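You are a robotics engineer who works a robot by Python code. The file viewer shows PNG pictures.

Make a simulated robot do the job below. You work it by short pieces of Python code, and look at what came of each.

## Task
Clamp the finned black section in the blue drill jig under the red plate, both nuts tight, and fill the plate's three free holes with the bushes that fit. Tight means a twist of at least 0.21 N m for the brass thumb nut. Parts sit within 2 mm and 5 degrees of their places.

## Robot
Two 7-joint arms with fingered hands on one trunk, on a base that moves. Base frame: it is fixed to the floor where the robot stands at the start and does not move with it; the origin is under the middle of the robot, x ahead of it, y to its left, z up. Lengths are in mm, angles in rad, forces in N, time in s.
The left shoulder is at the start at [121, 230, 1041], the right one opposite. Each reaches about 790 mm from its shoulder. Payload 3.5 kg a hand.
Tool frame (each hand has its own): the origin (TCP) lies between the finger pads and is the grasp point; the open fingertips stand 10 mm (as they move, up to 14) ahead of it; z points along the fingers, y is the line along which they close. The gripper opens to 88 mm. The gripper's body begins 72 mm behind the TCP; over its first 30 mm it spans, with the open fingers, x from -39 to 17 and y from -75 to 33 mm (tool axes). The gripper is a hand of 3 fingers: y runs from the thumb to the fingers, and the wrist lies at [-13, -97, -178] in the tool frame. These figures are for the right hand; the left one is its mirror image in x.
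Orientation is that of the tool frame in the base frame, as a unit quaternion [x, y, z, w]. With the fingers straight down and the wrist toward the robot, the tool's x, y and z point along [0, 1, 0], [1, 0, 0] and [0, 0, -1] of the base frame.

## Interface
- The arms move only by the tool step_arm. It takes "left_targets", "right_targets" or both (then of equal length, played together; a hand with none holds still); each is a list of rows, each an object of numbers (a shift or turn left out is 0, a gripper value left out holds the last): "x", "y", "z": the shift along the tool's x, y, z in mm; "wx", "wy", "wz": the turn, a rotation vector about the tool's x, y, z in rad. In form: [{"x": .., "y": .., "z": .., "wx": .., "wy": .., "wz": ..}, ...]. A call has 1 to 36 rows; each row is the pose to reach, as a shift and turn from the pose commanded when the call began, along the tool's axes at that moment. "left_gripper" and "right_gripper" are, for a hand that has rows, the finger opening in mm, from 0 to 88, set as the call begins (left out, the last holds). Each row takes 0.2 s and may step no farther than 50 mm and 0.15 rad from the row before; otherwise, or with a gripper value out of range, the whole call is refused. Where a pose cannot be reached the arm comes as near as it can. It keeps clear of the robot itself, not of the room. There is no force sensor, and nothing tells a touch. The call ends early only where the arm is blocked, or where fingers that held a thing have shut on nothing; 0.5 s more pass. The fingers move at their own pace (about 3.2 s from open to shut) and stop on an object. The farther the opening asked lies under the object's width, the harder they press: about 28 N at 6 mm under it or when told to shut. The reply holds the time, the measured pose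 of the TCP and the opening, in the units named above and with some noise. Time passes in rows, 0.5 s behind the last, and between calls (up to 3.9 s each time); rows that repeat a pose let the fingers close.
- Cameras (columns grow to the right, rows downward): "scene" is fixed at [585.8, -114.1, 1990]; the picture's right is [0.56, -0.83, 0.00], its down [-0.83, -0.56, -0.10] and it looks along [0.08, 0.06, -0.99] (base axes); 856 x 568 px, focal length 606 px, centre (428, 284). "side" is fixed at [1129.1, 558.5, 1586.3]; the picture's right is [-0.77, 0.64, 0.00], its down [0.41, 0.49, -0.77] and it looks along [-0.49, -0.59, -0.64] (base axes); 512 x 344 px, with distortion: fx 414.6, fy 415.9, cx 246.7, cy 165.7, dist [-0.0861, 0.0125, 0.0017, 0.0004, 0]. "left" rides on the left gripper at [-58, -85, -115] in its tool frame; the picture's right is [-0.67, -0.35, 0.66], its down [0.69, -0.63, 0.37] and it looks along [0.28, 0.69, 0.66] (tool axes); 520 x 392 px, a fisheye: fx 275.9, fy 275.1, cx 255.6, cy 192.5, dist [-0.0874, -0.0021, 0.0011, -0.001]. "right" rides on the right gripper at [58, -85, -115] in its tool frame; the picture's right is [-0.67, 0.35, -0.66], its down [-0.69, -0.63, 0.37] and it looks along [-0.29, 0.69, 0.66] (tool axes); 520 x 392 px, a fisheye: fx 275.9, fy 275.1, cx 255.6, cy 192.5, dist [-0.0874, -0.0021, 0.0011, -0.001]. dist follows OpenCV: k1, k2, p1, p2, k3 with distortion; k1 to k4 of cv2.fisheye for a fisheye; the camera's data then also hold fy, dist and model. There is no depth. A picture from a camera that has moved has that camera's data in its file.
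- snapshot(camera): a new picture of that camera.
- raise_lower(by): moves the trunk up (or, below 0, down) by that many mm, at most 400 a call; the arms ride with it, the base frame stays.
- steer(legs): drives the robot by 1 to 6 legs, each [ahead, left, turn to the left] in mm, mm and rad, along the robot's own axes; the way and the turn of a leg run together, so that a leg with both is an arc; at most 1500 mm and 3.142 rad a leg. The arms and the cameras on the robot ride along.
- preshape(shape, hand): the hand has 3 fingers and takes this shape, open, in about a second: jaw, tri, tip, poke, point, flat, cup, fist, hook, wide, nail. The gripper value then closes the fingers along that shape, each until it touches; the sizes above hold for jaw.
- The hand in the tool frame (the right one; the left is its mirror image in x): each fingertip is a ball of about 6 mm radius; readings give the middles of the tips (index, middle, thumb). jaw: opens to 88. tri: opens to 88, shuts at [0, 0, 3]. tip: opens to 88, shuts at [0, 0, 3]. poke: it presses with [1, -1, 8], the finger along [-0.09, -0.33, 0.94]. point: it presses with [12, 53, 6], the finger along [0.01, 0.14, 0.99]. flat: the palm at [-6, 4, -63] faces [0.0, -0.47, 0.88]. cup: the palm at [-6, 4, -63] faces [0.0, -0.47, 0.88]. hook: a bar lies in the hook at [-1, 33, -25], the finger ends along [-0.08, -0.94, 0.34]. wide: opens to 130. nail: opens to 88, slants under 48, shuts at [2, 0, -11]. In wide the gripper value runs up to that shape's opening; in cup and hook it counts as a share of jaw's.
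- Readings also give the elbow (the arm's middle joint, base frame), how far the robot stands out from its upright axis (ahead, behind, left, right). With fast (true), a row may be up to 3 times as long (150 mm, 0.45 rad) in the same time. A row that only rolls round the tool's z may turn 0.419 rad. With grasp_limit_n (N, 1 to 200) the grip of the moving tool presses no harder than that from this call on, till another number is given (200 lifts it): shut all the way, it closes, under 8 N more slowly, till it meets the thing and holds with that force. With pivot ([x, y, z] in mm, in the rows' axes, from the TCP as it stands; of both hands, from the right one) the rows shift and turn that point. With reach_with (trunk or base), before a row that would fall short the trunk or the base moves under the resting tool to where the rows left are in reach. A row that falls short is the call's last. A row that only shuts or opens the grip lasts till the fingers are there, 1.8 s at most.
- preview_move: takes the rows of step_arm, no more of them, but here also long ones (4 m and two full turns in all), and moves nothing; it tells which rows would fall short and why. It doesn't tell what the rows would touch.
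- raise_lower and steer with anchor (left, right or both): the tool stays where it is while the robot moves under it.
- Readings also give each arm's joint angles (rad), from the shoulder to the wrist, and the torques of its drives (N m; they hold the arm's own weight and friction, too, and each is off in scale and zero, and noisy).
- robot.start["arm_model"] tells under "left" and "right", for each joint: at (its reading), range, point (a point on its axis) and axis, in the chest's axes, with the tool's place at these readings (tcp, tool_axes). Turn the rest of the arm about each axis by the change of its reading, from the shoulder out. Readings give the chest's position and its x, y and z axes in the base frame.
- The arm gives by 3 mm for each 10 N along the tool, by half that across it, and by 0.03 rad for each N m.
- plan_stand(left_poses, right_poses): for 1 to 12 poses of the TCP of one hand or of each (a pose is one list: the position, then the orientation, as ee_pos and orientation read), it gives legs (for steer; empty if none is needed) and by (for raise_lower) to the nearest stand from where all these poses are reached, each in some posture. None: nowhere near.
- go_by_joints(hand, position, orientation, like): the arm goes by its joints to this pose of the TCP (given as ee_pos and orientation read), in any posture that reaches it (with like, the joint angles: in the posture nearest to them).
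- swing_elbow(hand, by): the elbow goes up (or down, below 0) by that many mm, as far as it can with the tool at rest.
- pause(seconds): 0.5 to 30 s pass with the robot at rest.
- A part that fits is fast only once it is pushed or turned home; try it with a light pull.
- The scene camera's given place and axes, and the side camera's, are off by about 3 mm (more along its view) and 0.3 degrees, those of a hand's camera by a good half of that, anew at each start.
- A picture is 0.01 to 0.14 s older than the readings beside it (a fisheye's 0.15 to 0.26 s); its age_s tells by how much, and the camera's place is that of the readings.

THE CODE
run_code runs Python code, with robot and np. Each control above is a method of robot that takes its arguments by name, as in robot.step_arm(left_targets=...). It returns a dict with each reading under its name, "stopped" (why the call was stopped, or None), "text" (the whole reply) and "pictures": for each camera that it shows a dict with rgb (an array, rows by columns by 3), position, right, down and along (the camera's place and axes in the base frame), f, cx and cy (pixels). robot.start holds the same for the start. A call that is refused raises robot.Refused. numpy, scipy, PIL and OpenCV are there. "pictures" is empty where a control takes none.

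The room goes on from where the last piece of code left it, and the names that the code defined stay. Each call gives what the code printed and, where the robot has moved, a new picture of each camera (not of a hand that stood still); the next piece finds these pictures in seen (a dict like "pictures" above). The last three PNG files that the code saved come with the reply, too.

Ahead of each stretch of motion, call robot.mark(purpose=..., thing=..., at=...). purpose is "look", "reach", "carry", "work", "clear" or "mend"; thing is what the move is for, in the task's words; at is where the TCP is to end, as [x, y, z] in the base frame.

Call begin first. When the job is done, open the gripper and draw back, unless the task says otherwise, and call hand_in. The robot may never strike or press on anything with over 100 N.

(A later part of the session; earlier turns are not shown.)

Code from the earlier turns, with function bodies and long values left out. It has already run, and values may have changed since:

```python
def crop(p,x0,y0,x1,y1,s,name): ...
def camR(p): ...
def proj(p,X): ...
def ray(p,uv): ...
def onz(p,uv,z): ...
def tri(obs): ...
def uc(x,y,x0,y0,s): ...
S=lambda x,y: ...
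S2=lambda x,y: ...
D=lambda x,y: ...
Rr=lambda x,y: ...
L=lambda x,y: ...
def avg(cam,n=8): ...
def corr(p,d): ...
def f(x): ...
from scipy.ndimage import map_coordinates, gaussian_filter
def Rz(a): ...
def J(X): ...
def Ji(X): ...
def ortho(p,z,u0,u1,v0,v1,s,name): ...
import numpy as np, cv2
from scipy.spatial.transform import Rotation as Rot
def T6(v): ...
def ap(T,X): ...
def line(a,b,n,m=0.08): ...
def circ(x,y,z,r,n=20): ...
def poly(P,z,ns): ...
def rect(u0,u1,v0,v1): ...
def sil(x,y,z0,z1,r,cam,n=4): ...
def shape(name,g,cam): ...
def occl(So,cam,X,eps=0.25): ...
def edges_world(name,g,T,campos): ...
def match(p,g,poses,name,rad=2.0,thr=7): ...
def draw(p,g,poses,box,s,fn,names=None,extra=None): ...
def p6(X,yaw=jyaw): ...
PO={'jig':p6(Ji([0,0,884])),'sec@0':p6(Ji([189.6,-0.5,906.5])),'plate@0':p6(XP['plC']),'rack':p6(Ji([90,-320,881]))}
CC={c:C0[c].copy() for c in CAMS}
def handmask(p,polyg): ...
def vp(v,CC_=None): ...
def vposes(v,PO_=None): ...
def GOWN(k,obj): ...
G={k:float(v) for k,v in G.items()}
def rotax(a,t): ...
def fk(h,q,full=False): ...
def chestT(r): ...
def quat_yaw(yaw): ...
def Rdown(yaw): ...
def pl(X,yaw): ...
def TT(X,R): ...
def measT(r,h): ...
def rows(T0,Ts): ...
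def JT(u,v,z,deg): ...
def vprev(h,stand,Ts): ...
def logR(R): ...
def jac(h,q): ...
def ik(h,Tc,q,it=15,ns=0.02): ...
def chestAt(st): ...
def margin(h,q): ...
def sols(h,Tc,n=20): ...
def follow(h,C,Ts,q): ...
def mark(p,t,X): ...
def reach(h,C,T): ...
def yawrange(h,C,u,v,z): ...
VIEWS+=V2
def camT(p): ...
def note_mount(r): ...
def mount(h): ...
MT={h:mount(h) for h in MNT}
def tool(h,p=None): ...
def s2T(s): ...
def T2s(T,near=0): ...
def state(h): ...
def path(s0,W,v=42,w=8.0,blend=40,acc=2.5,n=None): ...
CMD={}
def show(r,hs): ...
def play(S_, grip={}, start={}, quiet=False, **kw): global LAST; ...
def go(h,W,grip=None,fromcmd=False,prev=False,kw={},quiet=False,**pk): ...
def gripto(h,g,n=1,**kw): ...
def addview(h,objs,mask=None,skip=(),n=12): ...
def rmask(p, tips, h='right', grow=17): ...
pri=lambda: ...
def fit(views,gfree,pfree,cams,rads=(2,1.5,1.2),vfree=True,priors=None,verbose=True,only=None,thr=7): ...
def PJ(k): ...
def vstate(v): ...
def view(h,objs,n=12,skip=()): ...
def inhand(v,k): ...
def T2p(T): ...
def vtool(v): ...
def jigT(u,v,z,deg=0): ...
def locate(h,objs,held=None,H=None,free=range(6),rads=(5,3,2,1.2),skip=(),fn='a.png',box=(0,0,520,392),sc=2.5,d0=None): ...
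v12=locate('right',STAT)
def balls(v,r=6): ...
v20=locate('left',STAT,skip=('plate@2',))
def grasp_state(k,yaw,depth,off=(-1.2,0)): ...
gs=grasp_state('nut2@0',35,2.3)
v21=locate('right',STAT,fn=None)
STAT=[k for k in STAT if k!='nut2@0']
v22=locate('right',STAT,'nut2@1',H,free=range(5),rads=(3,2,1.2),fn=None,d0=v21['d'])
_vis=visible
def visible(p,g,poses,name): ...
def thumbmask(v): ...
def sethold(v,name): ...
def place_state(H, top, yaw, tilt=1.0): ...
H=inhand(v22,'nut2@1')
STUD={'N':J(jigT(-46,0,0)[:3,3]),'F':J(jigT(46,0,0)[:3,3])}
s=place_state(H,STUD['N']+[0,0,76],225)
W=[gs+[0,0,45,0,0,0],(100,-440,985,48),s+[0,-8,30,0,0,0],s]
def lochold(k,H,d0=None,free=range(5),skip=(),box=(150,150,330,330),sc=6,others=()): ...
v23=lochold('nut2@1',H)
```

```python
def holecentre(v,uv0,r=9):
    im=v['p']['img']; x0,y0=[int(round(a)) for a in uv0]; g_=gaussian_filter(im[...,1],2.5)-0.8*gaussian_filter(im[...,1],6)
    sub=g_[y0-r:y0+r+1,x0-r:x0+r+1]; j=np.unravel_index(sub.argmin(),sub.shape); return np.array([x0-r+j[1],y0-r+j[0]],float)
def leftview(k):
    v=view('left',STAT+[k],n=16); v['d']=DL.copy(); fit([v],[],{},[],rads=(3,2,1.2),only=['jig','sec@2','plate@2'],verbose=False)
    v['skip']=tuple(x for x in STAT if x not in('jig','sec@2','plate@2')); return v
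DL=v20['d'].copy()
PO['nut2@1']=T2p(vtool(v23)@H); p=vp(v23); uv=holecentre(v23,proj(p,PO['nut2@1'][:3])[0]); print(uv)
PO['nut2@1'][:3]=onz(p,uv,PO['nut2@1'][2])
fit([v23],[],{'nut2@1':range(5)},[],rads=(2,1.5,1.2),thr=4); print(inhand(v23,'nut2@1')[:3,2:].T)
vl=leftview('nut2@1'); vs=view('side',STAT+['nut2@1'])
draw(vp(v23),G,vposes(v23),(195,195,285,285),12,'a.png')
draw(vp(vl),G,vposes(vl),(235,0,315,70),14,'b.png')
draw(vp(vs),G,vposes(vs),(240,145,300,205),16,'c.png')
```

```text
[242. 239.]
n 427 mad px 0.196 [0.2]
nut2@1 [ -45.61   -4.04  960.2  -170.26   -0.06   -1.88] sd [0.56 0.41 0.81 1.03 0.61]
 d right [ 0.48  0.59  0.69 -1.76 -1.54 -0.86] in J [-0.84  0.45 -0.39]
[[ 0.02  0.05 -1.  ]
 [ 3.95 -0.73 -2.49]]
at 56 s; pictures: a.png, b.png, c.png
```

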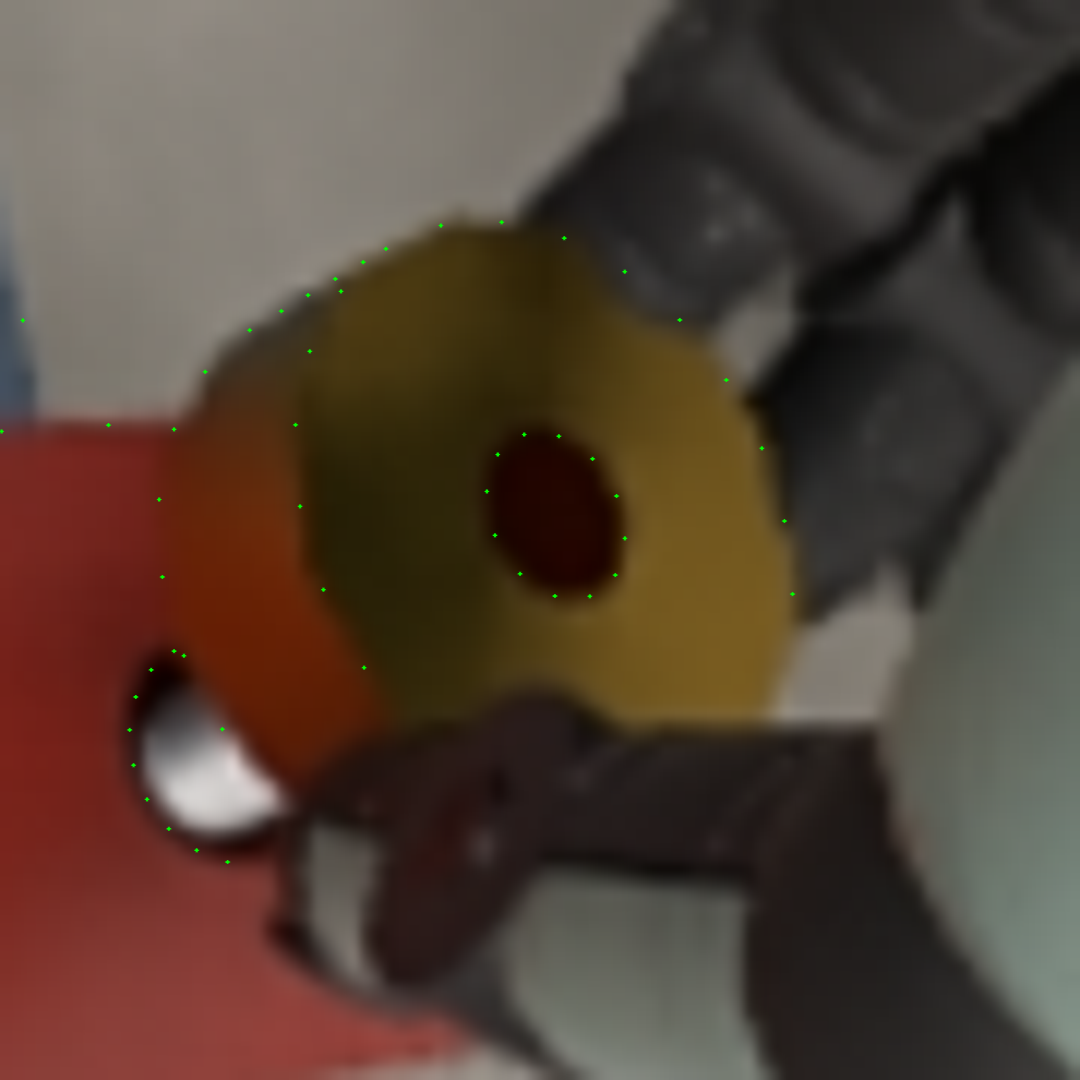

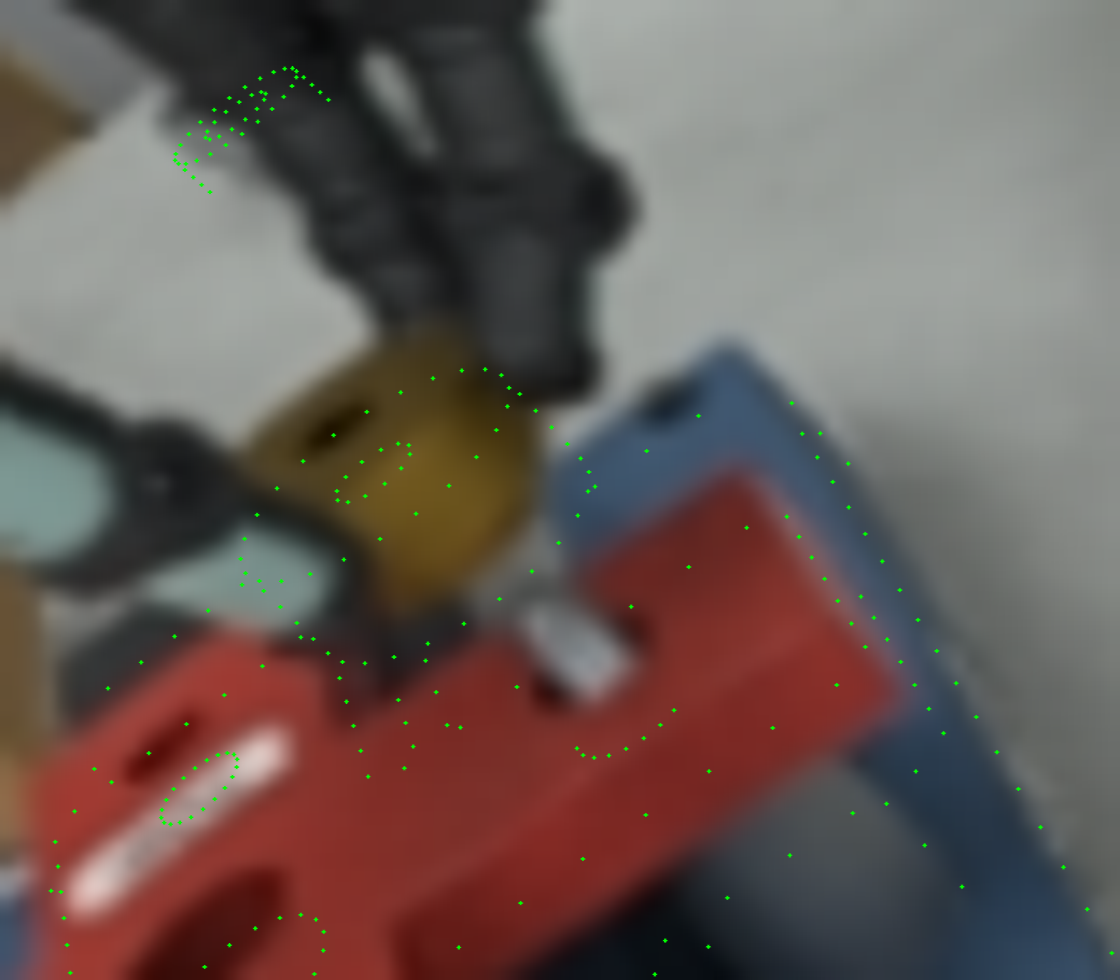

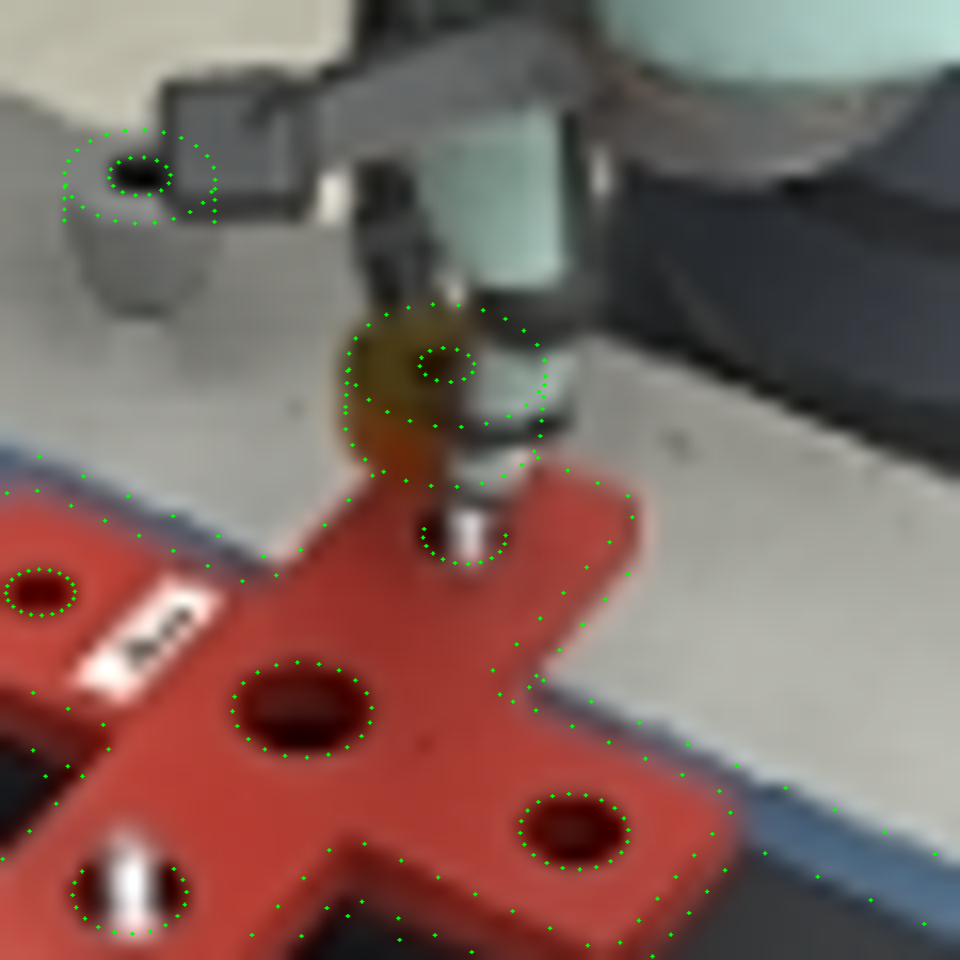

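```python
def setd(v,q):
    p=v['p']; R=camR(p); v['d']=np.r_[R@(q['position']-p['position']),1e3*Rot.from_matrix(camR(q)@R.T).as_rotvec()]-CC[p['cam']]
LQ=vp(v20)
def leftview(k):
    global LQ
    v=view('left',STAT+([k] if k else []),n=24); q=dict(LQ)
    for a in ('position','right','down','along'): v['p'][a]=np.array(v20['p'][a])
    setd(v,q); v['skip']=tuple(x for x in STAT if x not in('jig','sec@2','plate@2','bushA@0'))
    fit([v],[],{},[],rads=(3,2,1.5,1.2),only=['jig','sec@2','plate@2','bushA@0'],verbose=False); return v
vl=leftview('nut2@1')
fit([v23,vl],[],{'nut2@1':range(5)},[],rads=(1.5,1.2),thr=4); print(inhand(v23,'nut2@1')[:3,2:].T)
draw(vp(vl),G,vposes(vl),(235,0,315,70),14,'b.png',extra=Ji(STUD['N']+[[0,0,51.5]]))
```

```text
n 792 mad px 0.199 [0.2, 0.2]
nut2@1 [ -45.75   -4.1   960.06 -170.26    0.18   -1.7 ] sd [0.11 0.13 0.14 0.62 0.51]
 d right [ 0.48  0.6   0.71 -1.77 -1.52 -0.88] in J [-0.85  0.45 -0.4 ]
 d left [ 0.79 -0.89 -1.87 -2.75  0.99  0.71] in J [-1.92  0.38  1.05]
[[ 0.02  0.05 -1.  ]
 [ 3.9  -0.6  -2.36]]
at 56 s; pictures: b.png
```

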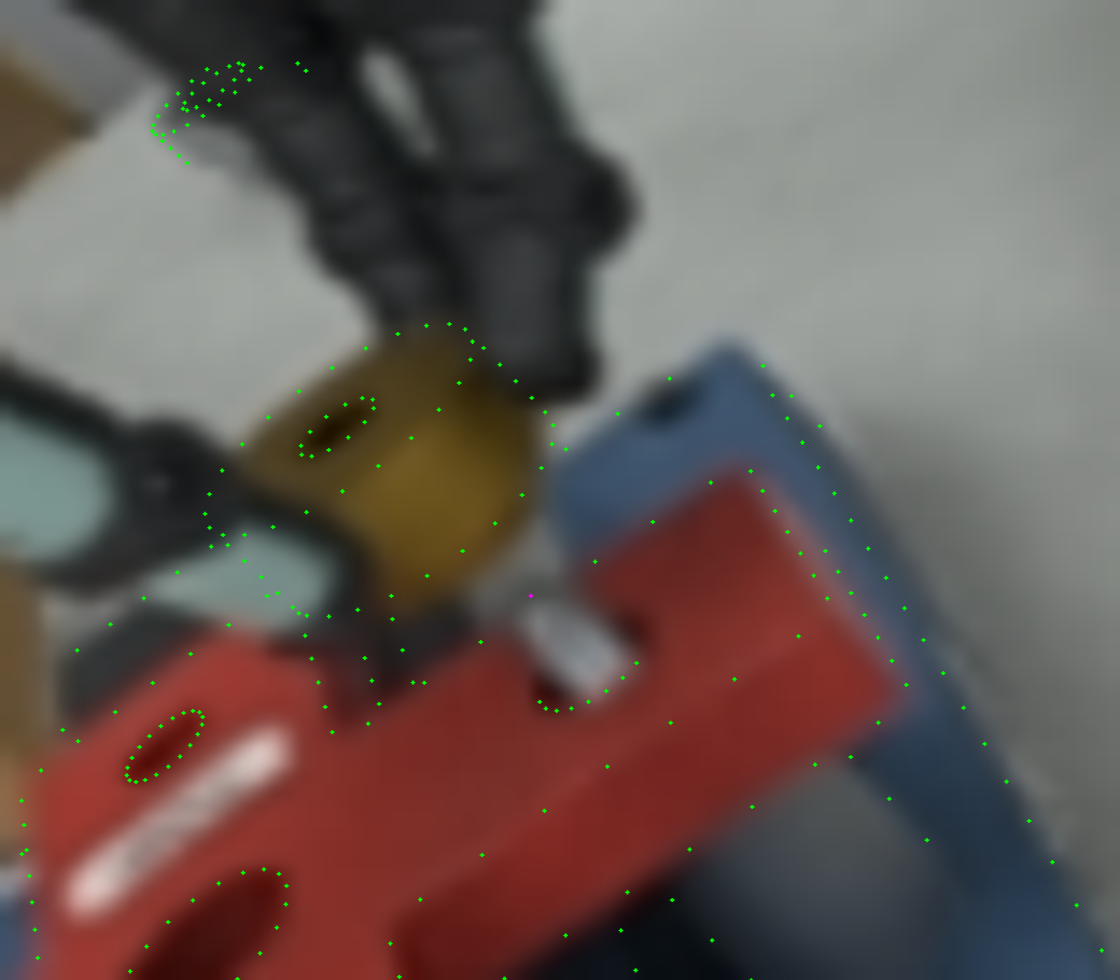

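```python
def lochold(k,H,d0=None,free=range(5),skip=(),box=(195,195,285,285),sc=10,useleft=True,lbox=(200,0,320,110)):
    v=view('right',STAT+[k],skip=skip); sethold(v,k.split('@')[0])
    if d0 is not None: v['d']=np.array(d0,float)
    PO[k]=T2p(vtool(v)@H)
    fit([v],[],{},[],rads=(5,3,2,1.5),only=STAT,verbose=False)
    PO[k]=T2p(vtool(v)@H); p=vp(v); uv=holecentre(v,proj(p,PO[k][:3])[0]); PO[k][:3]=onz(p,uv,PO[k][2])
    fit([v],[],{k:free},[],rads=(2,1.5),vfree=False,only=[k],thr=4,verbose=False)
    o=[leftview(k)] if useleft else []
    fit([v]+o,[],{k:free},[],rads=(1.5,1.2),thr=4)
    print('vstate',vstate(v),'cmd',CMD['right'],'inhand',inhand(v,k)[:3,3],np.degrees(inhand(v,k)[:2,2]))
    draw(vp(v),G,vposes(v),box,sc,'a.png')
    if o: draw(vp(o[0]),G,vposes(o[0]),lbox,8,'b.png',names=[k.split('@')[0],'plate'])
    return v
H=inhand(v23,'nut2@1'); CMD['right']=vstate(v23)
s=place_state(H,STUD['N']+[0,0,70],225,0.8)
play({'right':[s+[0,0,2.5,0,0,0],s]},{},{'right':CMD['right']})
v24=lochold('nut2@1',H); print(STUD)
```

```text
t 57.0 stopped None ["right joints allow a turn about the tool's z of: [4.538, -2.094]"]
right at [-49.79   0.78 953.19 225.32  -2.08   0.76] cmd [-50.63   1.7  952.76 225.    -2.28   0.85] open 15.7 [[4.9, 16.0, 4.7], [-9.0, 10.8, 2.3], [2.7, -16.6, 1.7]] 
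  q [1.122, 0.627, -1.349, 1.653, 2.58, -2.337, -1.415] tau [11.64, 3.91, 5.64, 1.26, 0.15, 0.09, 0.01]
n 748 mad px 0.194 [0.2, 0.19]
nut2@1 [ -45.96   -1.39  955.86 -169.84   -0.08    0.21] sd [0.11 0.12 0.13 0.65 0.52]
 d right [ 0.85  1.18 -0.37 -3.51  1.34 -7.02] in J [-0.41  1.41  0.33]
 d left [ 0.88 -1.08 -2.13 -2.06  1.23  0.59] in J [-2.2   0.37  1.24]
vstate [-49.95   1.53 953.44 225.22  -2.5    0.62] cmd [-50.63   1.7  952.76 225.    -2.28   0.85] inhand [ 4.94 -0.64 -2.34] [1.42 2.  ]
{'N': array([-47.41,  -0.53, 885.17]), 'F': array([ 44.59,  -0.6 , 885.17])}
at 57 s; pictures: scene, right, side, a.png, b.png
```

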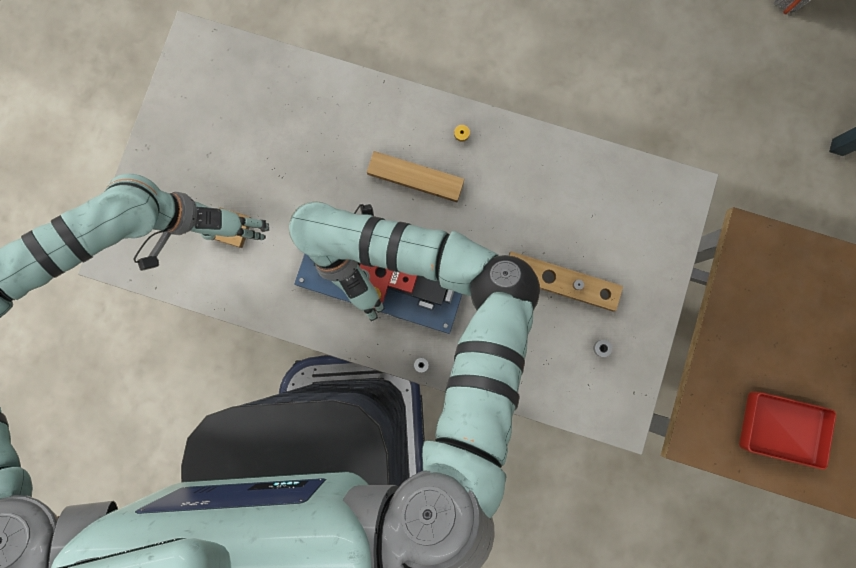

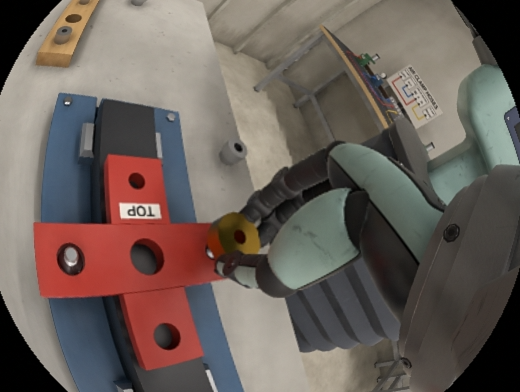

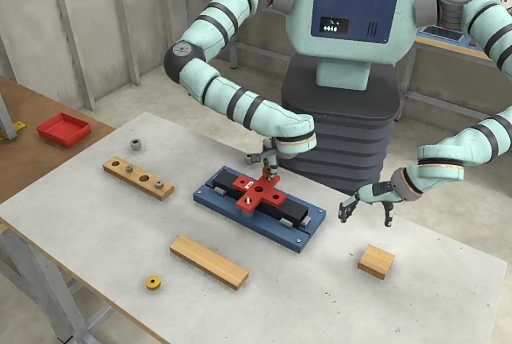

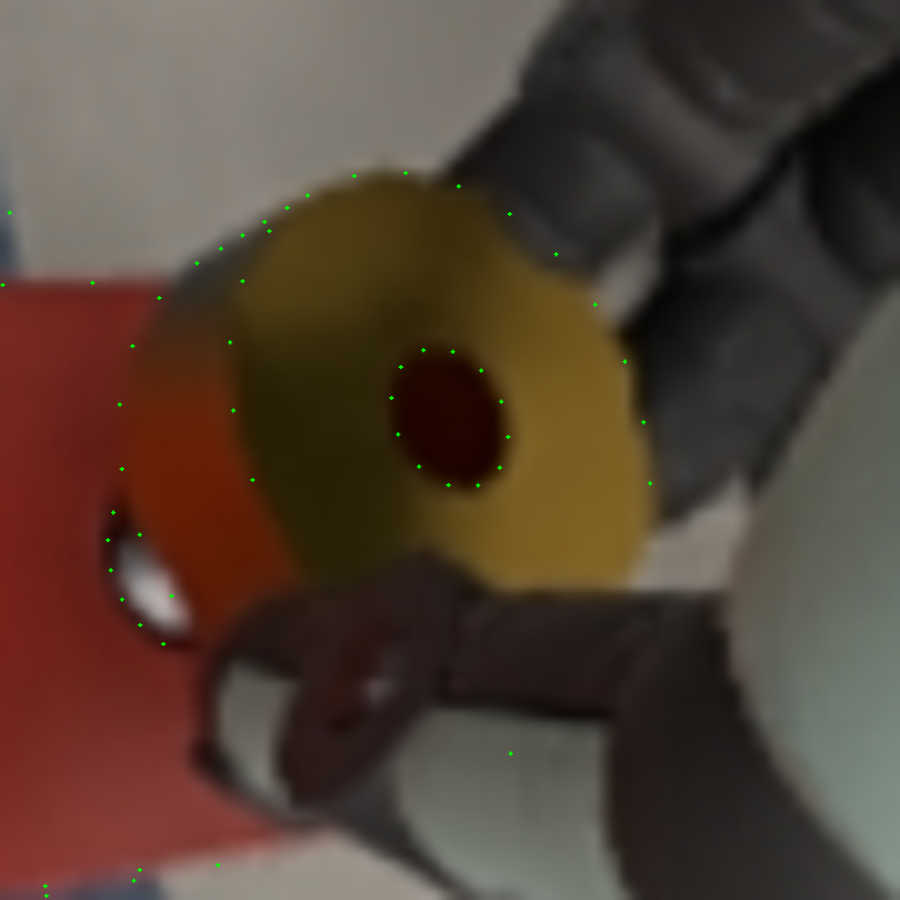

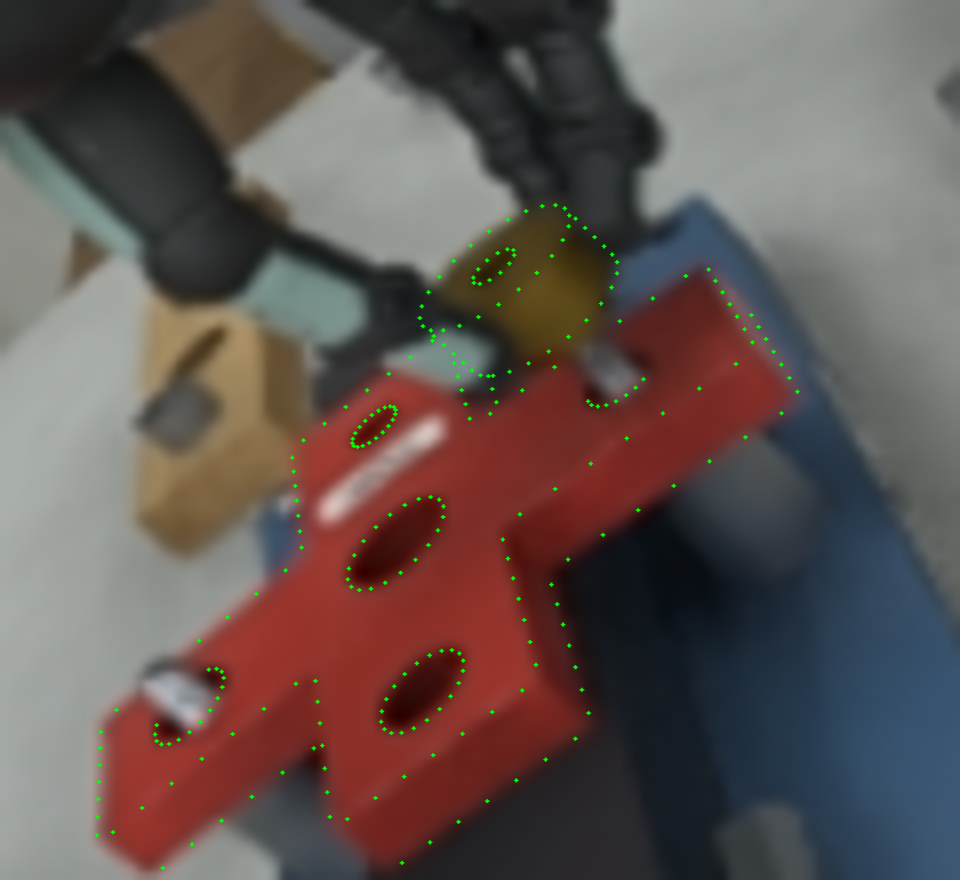

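```python
H=inhand(v24,'nut2@1'); CMD['right']=vstate(v24); H2=H.copy(); H2[0,3]+=0.5
s=place_state(H2,STUD['N']+[-0.2,0,64],225,1.0)
play({'right':[s+[0,0,5.5,0,0,0],s+[0,0,2.8,0,0,0],s]},{},{'right':CMD['right']})
v25=lochold('nut2@1',H); print(STUD)
```

```text
t 58.1 stopped None ["right joints allow a turn about the tool's z of: [4.538, -2.094]"]
right at [-52.65   1.73 950.34 225.41  -2.04   0.8 ] cmd [-51.92   2.75 946.72 225.    -2.42   0.41] open 15.6 [[4.9, 16.0, 4.7], [-10.4, 11.9, 2.8], [1.3, -17.0, 2.3]] 
  q [1.115, 0.618, -1.349, 1.651, 2.569, -2.332, -1.414] tau [10.87, 3.87, 4.55, 0.81, -0.08, 0.02, 0.02]
n 758 mad px 0.197 [0.2, 0.19]
nut2@1 [ -49.97    0.13  952.34 -169.83   -0.9    -1.07] sd [0.11 0.12 0.13 0.62 0.47]
 d right [ 0.1   0.96  0.44  0.92 -1.12 -3.09] in J [-0.43  0.77 -0.6 ]
 d left [ 0.85 -1.32 -1.93 -2.76  0.8   0.41] in J [-2.17  0.05  1.2 ]
vstate [-53.14   2.63 949.76 225.24  -2.13   0.79] cmd [-51.92   2.75 946.72 225.    -2.42   0.41] inhand [ 4.05 -0.36 -2.53] [-0.45  2.18]
{'N': array([-47.41,  -0.53, 885.17]), 'F': array([ 44.59,  -0.6 , 885.17])}
at 58 s; pictures: scene, right, side, a.png, b.png
```

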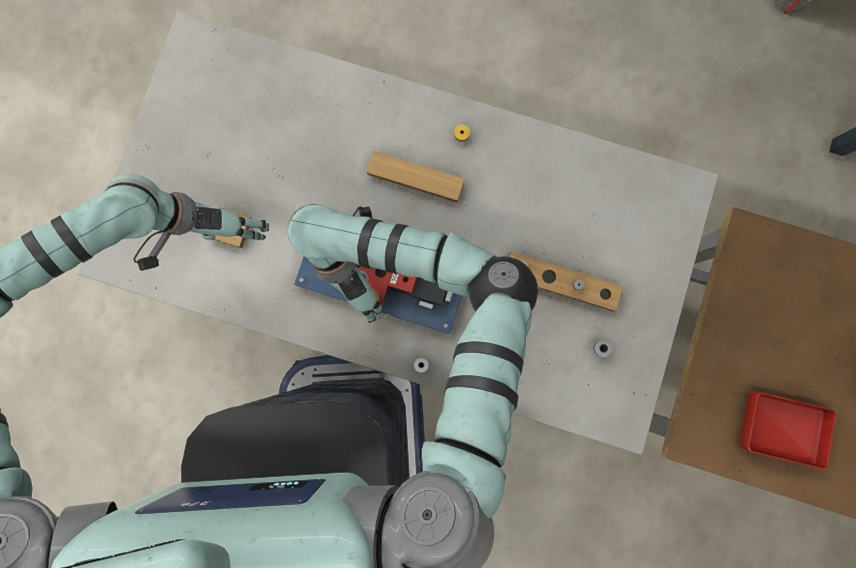

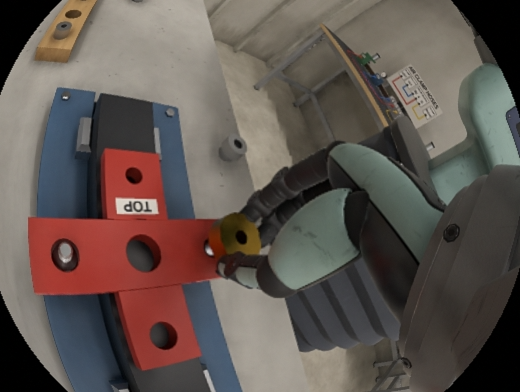

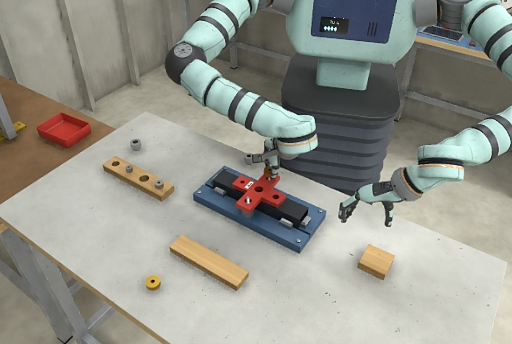

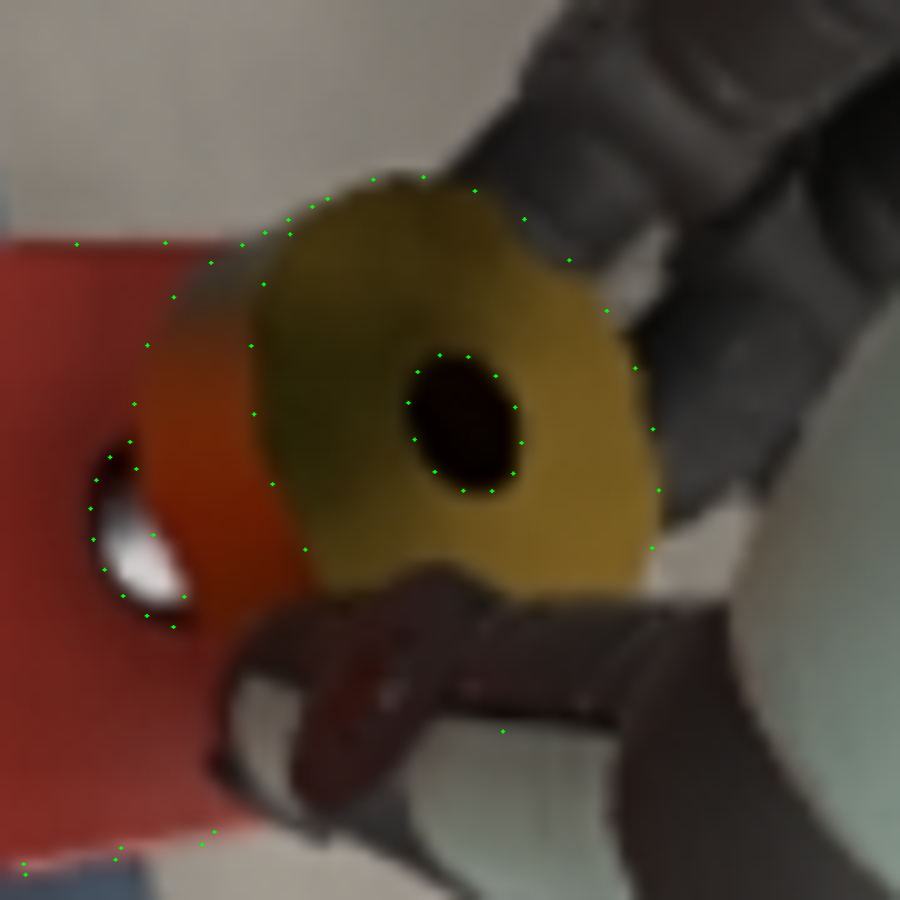

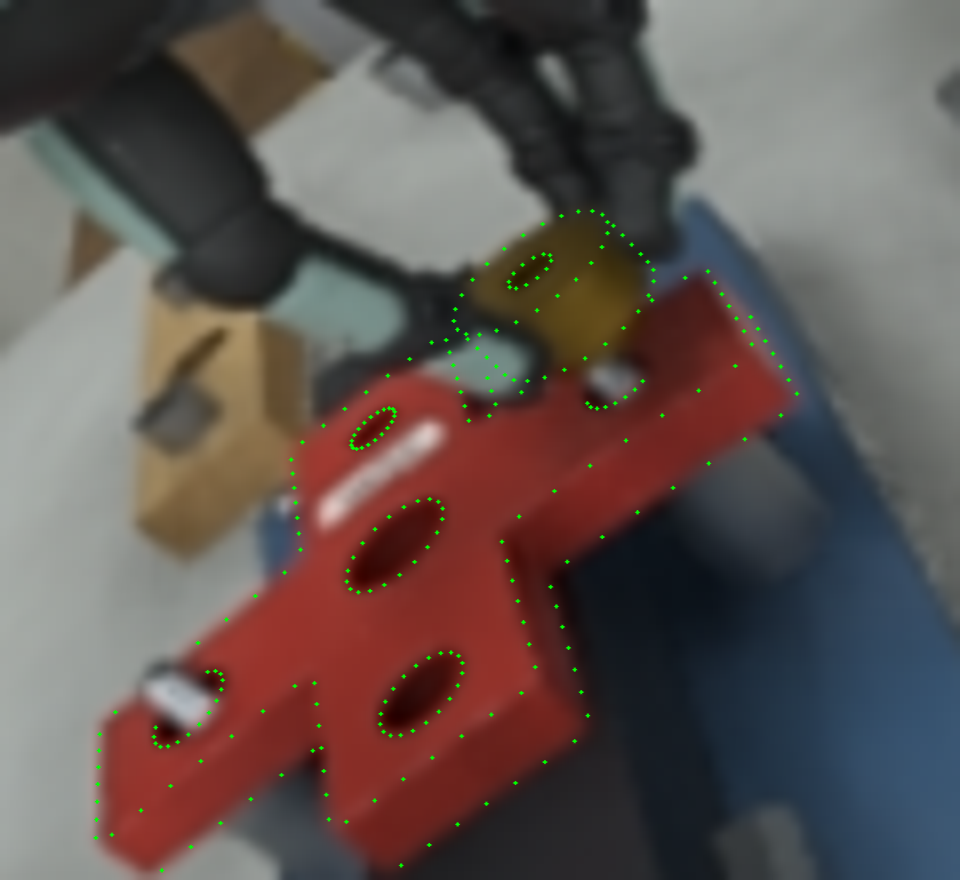

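```python
s0=CMD['right']; s=s0+[2.1,-0.7,0,0,0,0]
play({'right':[(s0+s)/2+[0,0,.3,0,0,0],s]},{},{'right':s0})
H=inhand(v25,'nut2@1')
v26=lochold('nut2@1',H); print(STUD)
```

```text
t 59.1 stopped None ["right joints allow a turn about the tool's z of: [4.538, -2.094]"]
right at [-50.13   2.22 947.46 225.39  -2.05   0.69] cmd [-49.82   2.05 946.72 225.    -2.42   0.41] open 15.6 [[4.9, 16.0, 4.7], [-10.4, 11.9, 2.8], [0.0, -16.6, 1.8]] 
  q [1.112, 0.62, -1.349, 1.648, 2.564, -2.334, -1.421] tau [11.18, 3.55, 5.08, 1.58, 0.51, 0.27, 0.04]
n 593 mad px 0.211 [0.2, 0.3]
nut2@1 [ -47.45   -0.41  950.4  -169.86   -1.55   -1.29] sd [0.16 0.15 0.22 0.86 0.59]
 d right [-0.42 -1.09  0.32  0.34 -3.58 -2.26] in J [ 0.13 -1.2  -0.05]
 d left [ 0.43 -3.62 -0.24 -5.13  0.5   5.05] in J [-1.98 -2.82  1.2 ]
vstate [-50.35   1.16 947.7  225.21  -2.14   0.84] cmd [-49.82   2.05 946.72 225.    -2.42   0.41] inhand [ 3.21 -0.83 -2.68] [-1.09  1.92]
{'N': array([-47.41,  -0.53, 885.17]), 'F': array([ 44.59,  -0.6 , 885.17])}
at 59 s; pictures: scene, right, side, a.png, b.png
```

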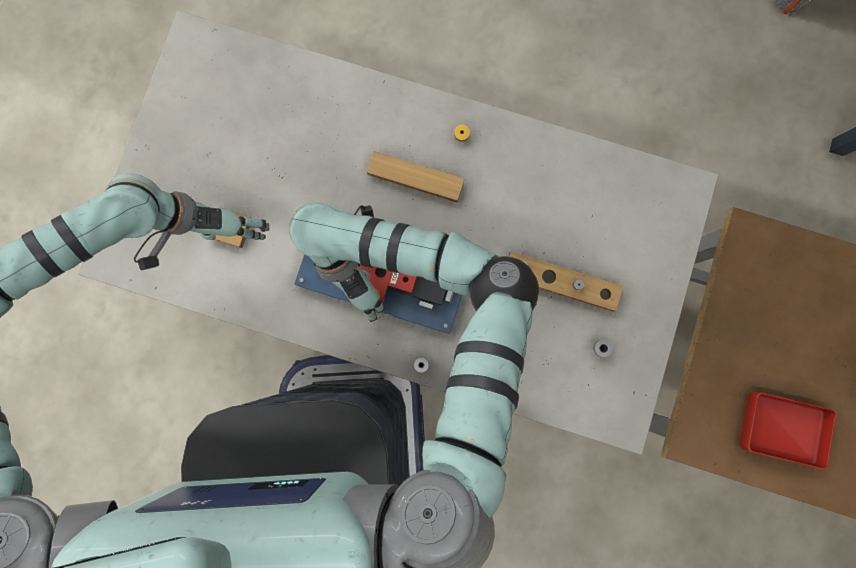

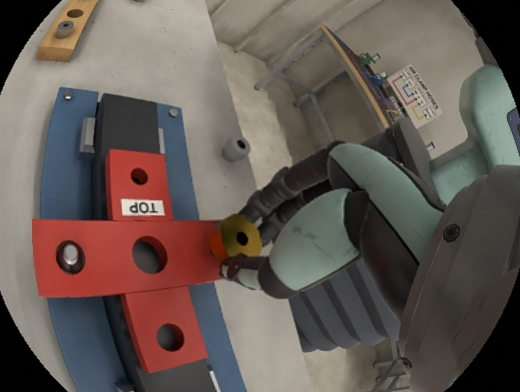

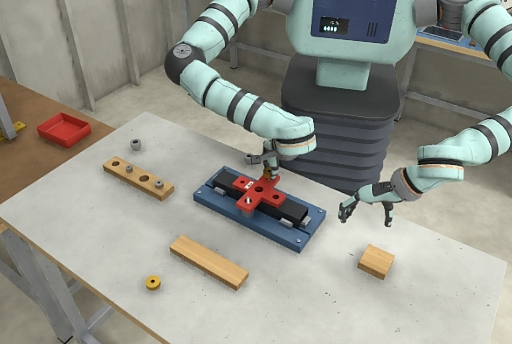

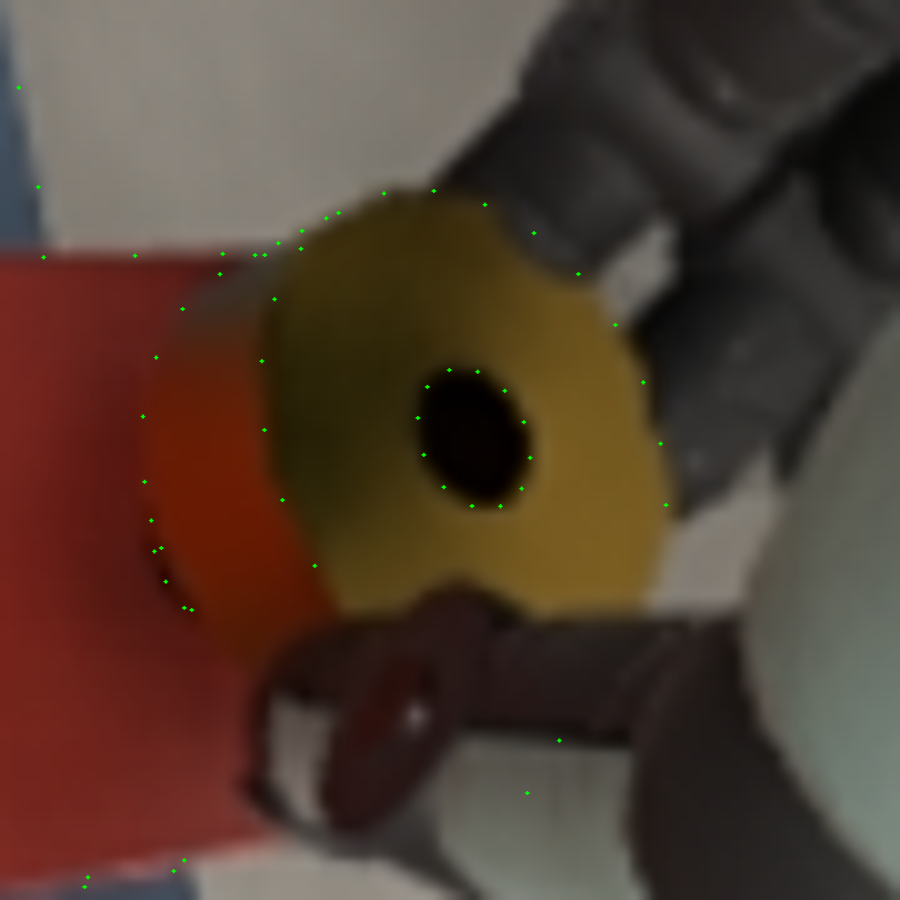

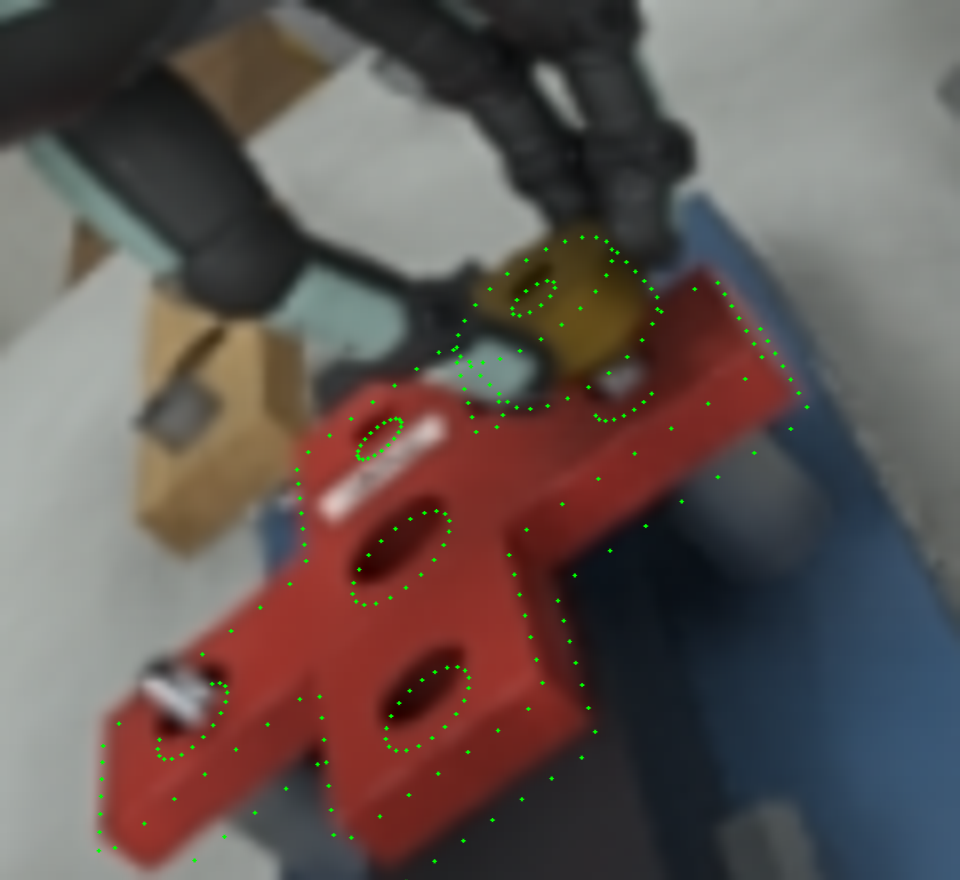

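```python
v20['d']=np.array([0.85,-1.2,-2,-2.5,1,0.5]); LQ=vp(v20)
H=inhand(v26,'nut2@1'); Hs=H.copy(); Hs[:2,3]=[2.8,-0.7]
def arc(y0,y1,step,acc=2.5):
    c=abs(y1-y0)/step; N=1
    while True:
        k=np.arange(N); sp=np.minimum(1,np.minimum(k+1,N-k)/acc)
        if sp.sum()>=c: break
        N+=1
    return np.cumsum(sp)/sp.sum()
mark('work','brass thumb nut',Ji(STUD['N']+[0,0,60]))
f=arc(225,105,8.2); z0=CMD['right'][2]+2.6
ss=[place_state(Hs,[*STUD['N'][:2],z0-1.5*min(1,(i+1)/2)-0.6*x],225-120*x,0.7) for i,x in enumerate(f)]
play({'right':ss},{},{'right':CMD['right']})
v27=lochold('nut2@1',H)
```

```text
t 62.9 stopped None ["right joints allow a turn about the tool's z of: [2.443, -4.014]"]
right at [-44.34   0.58 945.79 104.89   1.72  -0.47] cmd [-44.86   0.94 944.59 105.     1.49  -0.39] open 15.5 [[4.9, 16.0, 4.7], [-9.0, 12.5, 2.8], [-0.1, -16.9, 1.9]] 
  q [0.548, 1.049, -0.902, 2.096, 1.634, -1.042, -0.274] tau [5.39, 7.04, 2.99, 2.98, 0.68, -0.25, 0.21]
n 568 mad px 0.269 [0.31, 0.21]
nut2@1 [-47.02   0.51 948.16  71.2    1.19   1.36] sd [0.1  0.17 0.17 0.52 0.67]
 d right [  1.65   1.45   1.   -13.4    7.98  16.46] in J [ 2.22  0.96 -0.06]
 d left [ 0.59 -0.64 -1.33 -3.26  1.02  0.81] in J [-1.39  0.26  0.73]
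vstate [-44.09   2.21 945.73 106.19   1.68  -0.59] cmd [-44.86   0.94 944.59 105.     1.49  -0.39] inhand [ 3.24 -0.76 -2.51] [-2.01 -0.08]
at 63 s; pictures: scene, right, side, a.png, b.png
```

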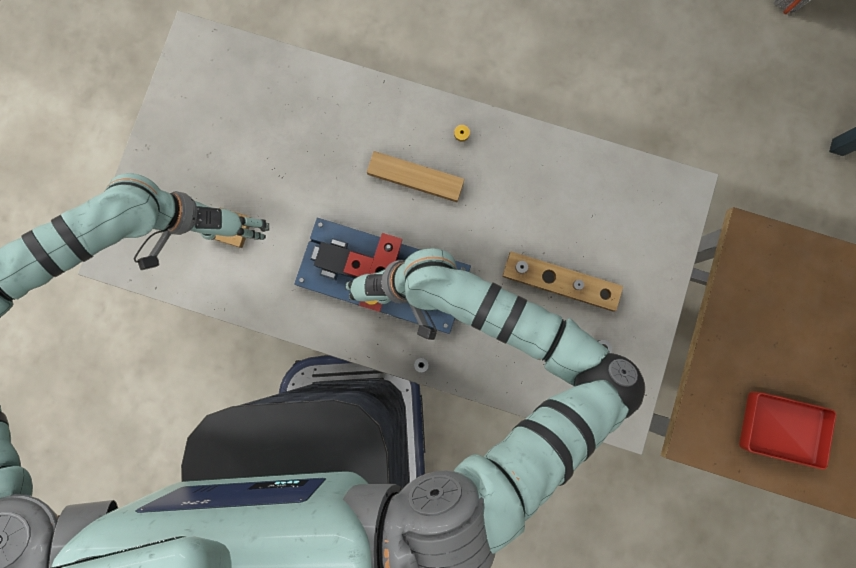

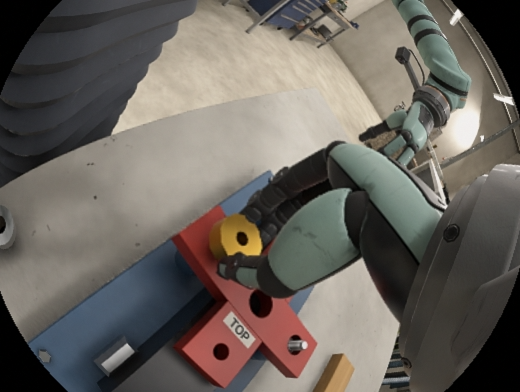

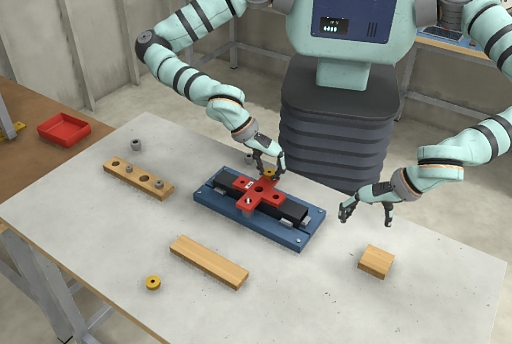

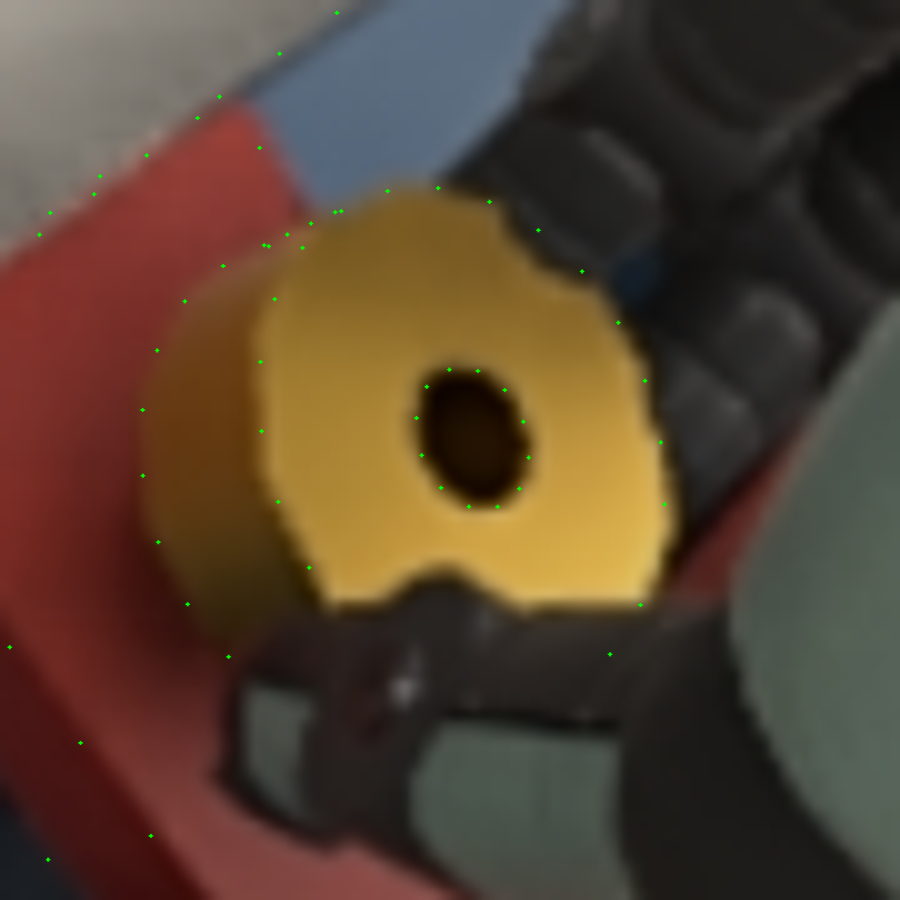

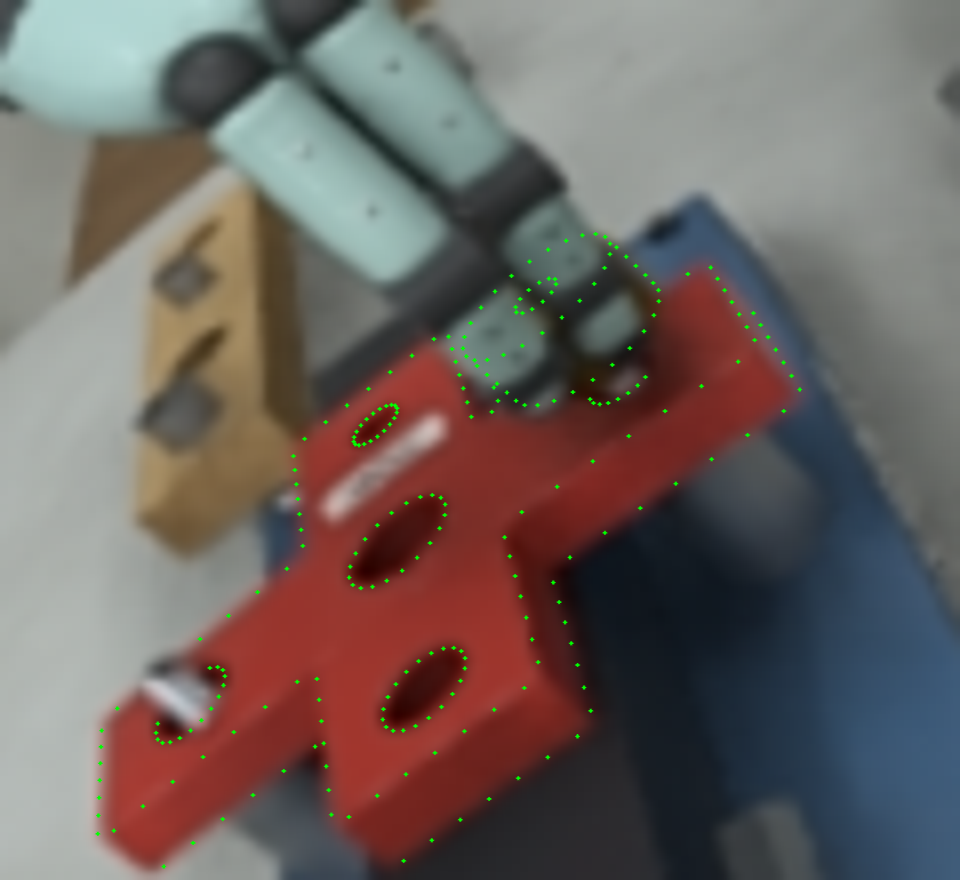

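```python
draw(vp(v27),G,vposes(v27),(0,150,380,392),3.5,'a.png')
v27['d']=np.zeros(6); fit([v27],[],{},[],rads=(3,2,1.5,1.2),only=['plate@2']); fit([v27],[],{},[],rads=(2,1.5,1.2),only=STAT); fit([v27],[],{'nut2@1':range(5)},[],rads=(2,1.5,1.2),thr=4); print(vstate(v27))
draw(vp(v27),G,vposes(v27),(0,150,380,392),3.5,'b.png')
```

```text
n 60 mad px 0.435 [0.43]
 d right [ 1.4   0.54  1.42 -2.1   2.22  3.19] in J [ 1.36  1.54 -0.16]
n 119 mad px 0.483 [0.48]
 d right [ 1.66  1.2   1.72 -6.56  6.98  9.4 ] in J [ 2.08  1.62 -0.43]
n 214 mad px 0.306 [0.31]
nut2@1 [-46.91   0.64 947.59  71.2    1.34   1.48] sd [0.11 0.63 0.72 0.68 0.77]
 d right [  1.29   1.56   1.32 -12.68   7.31  17.16] in J [ 2.14  0.98 -0.55]
[-44.     2.24 945.29 106.17   1.68  -0.66]
at 63 s; pictures: a.png, b.png
```

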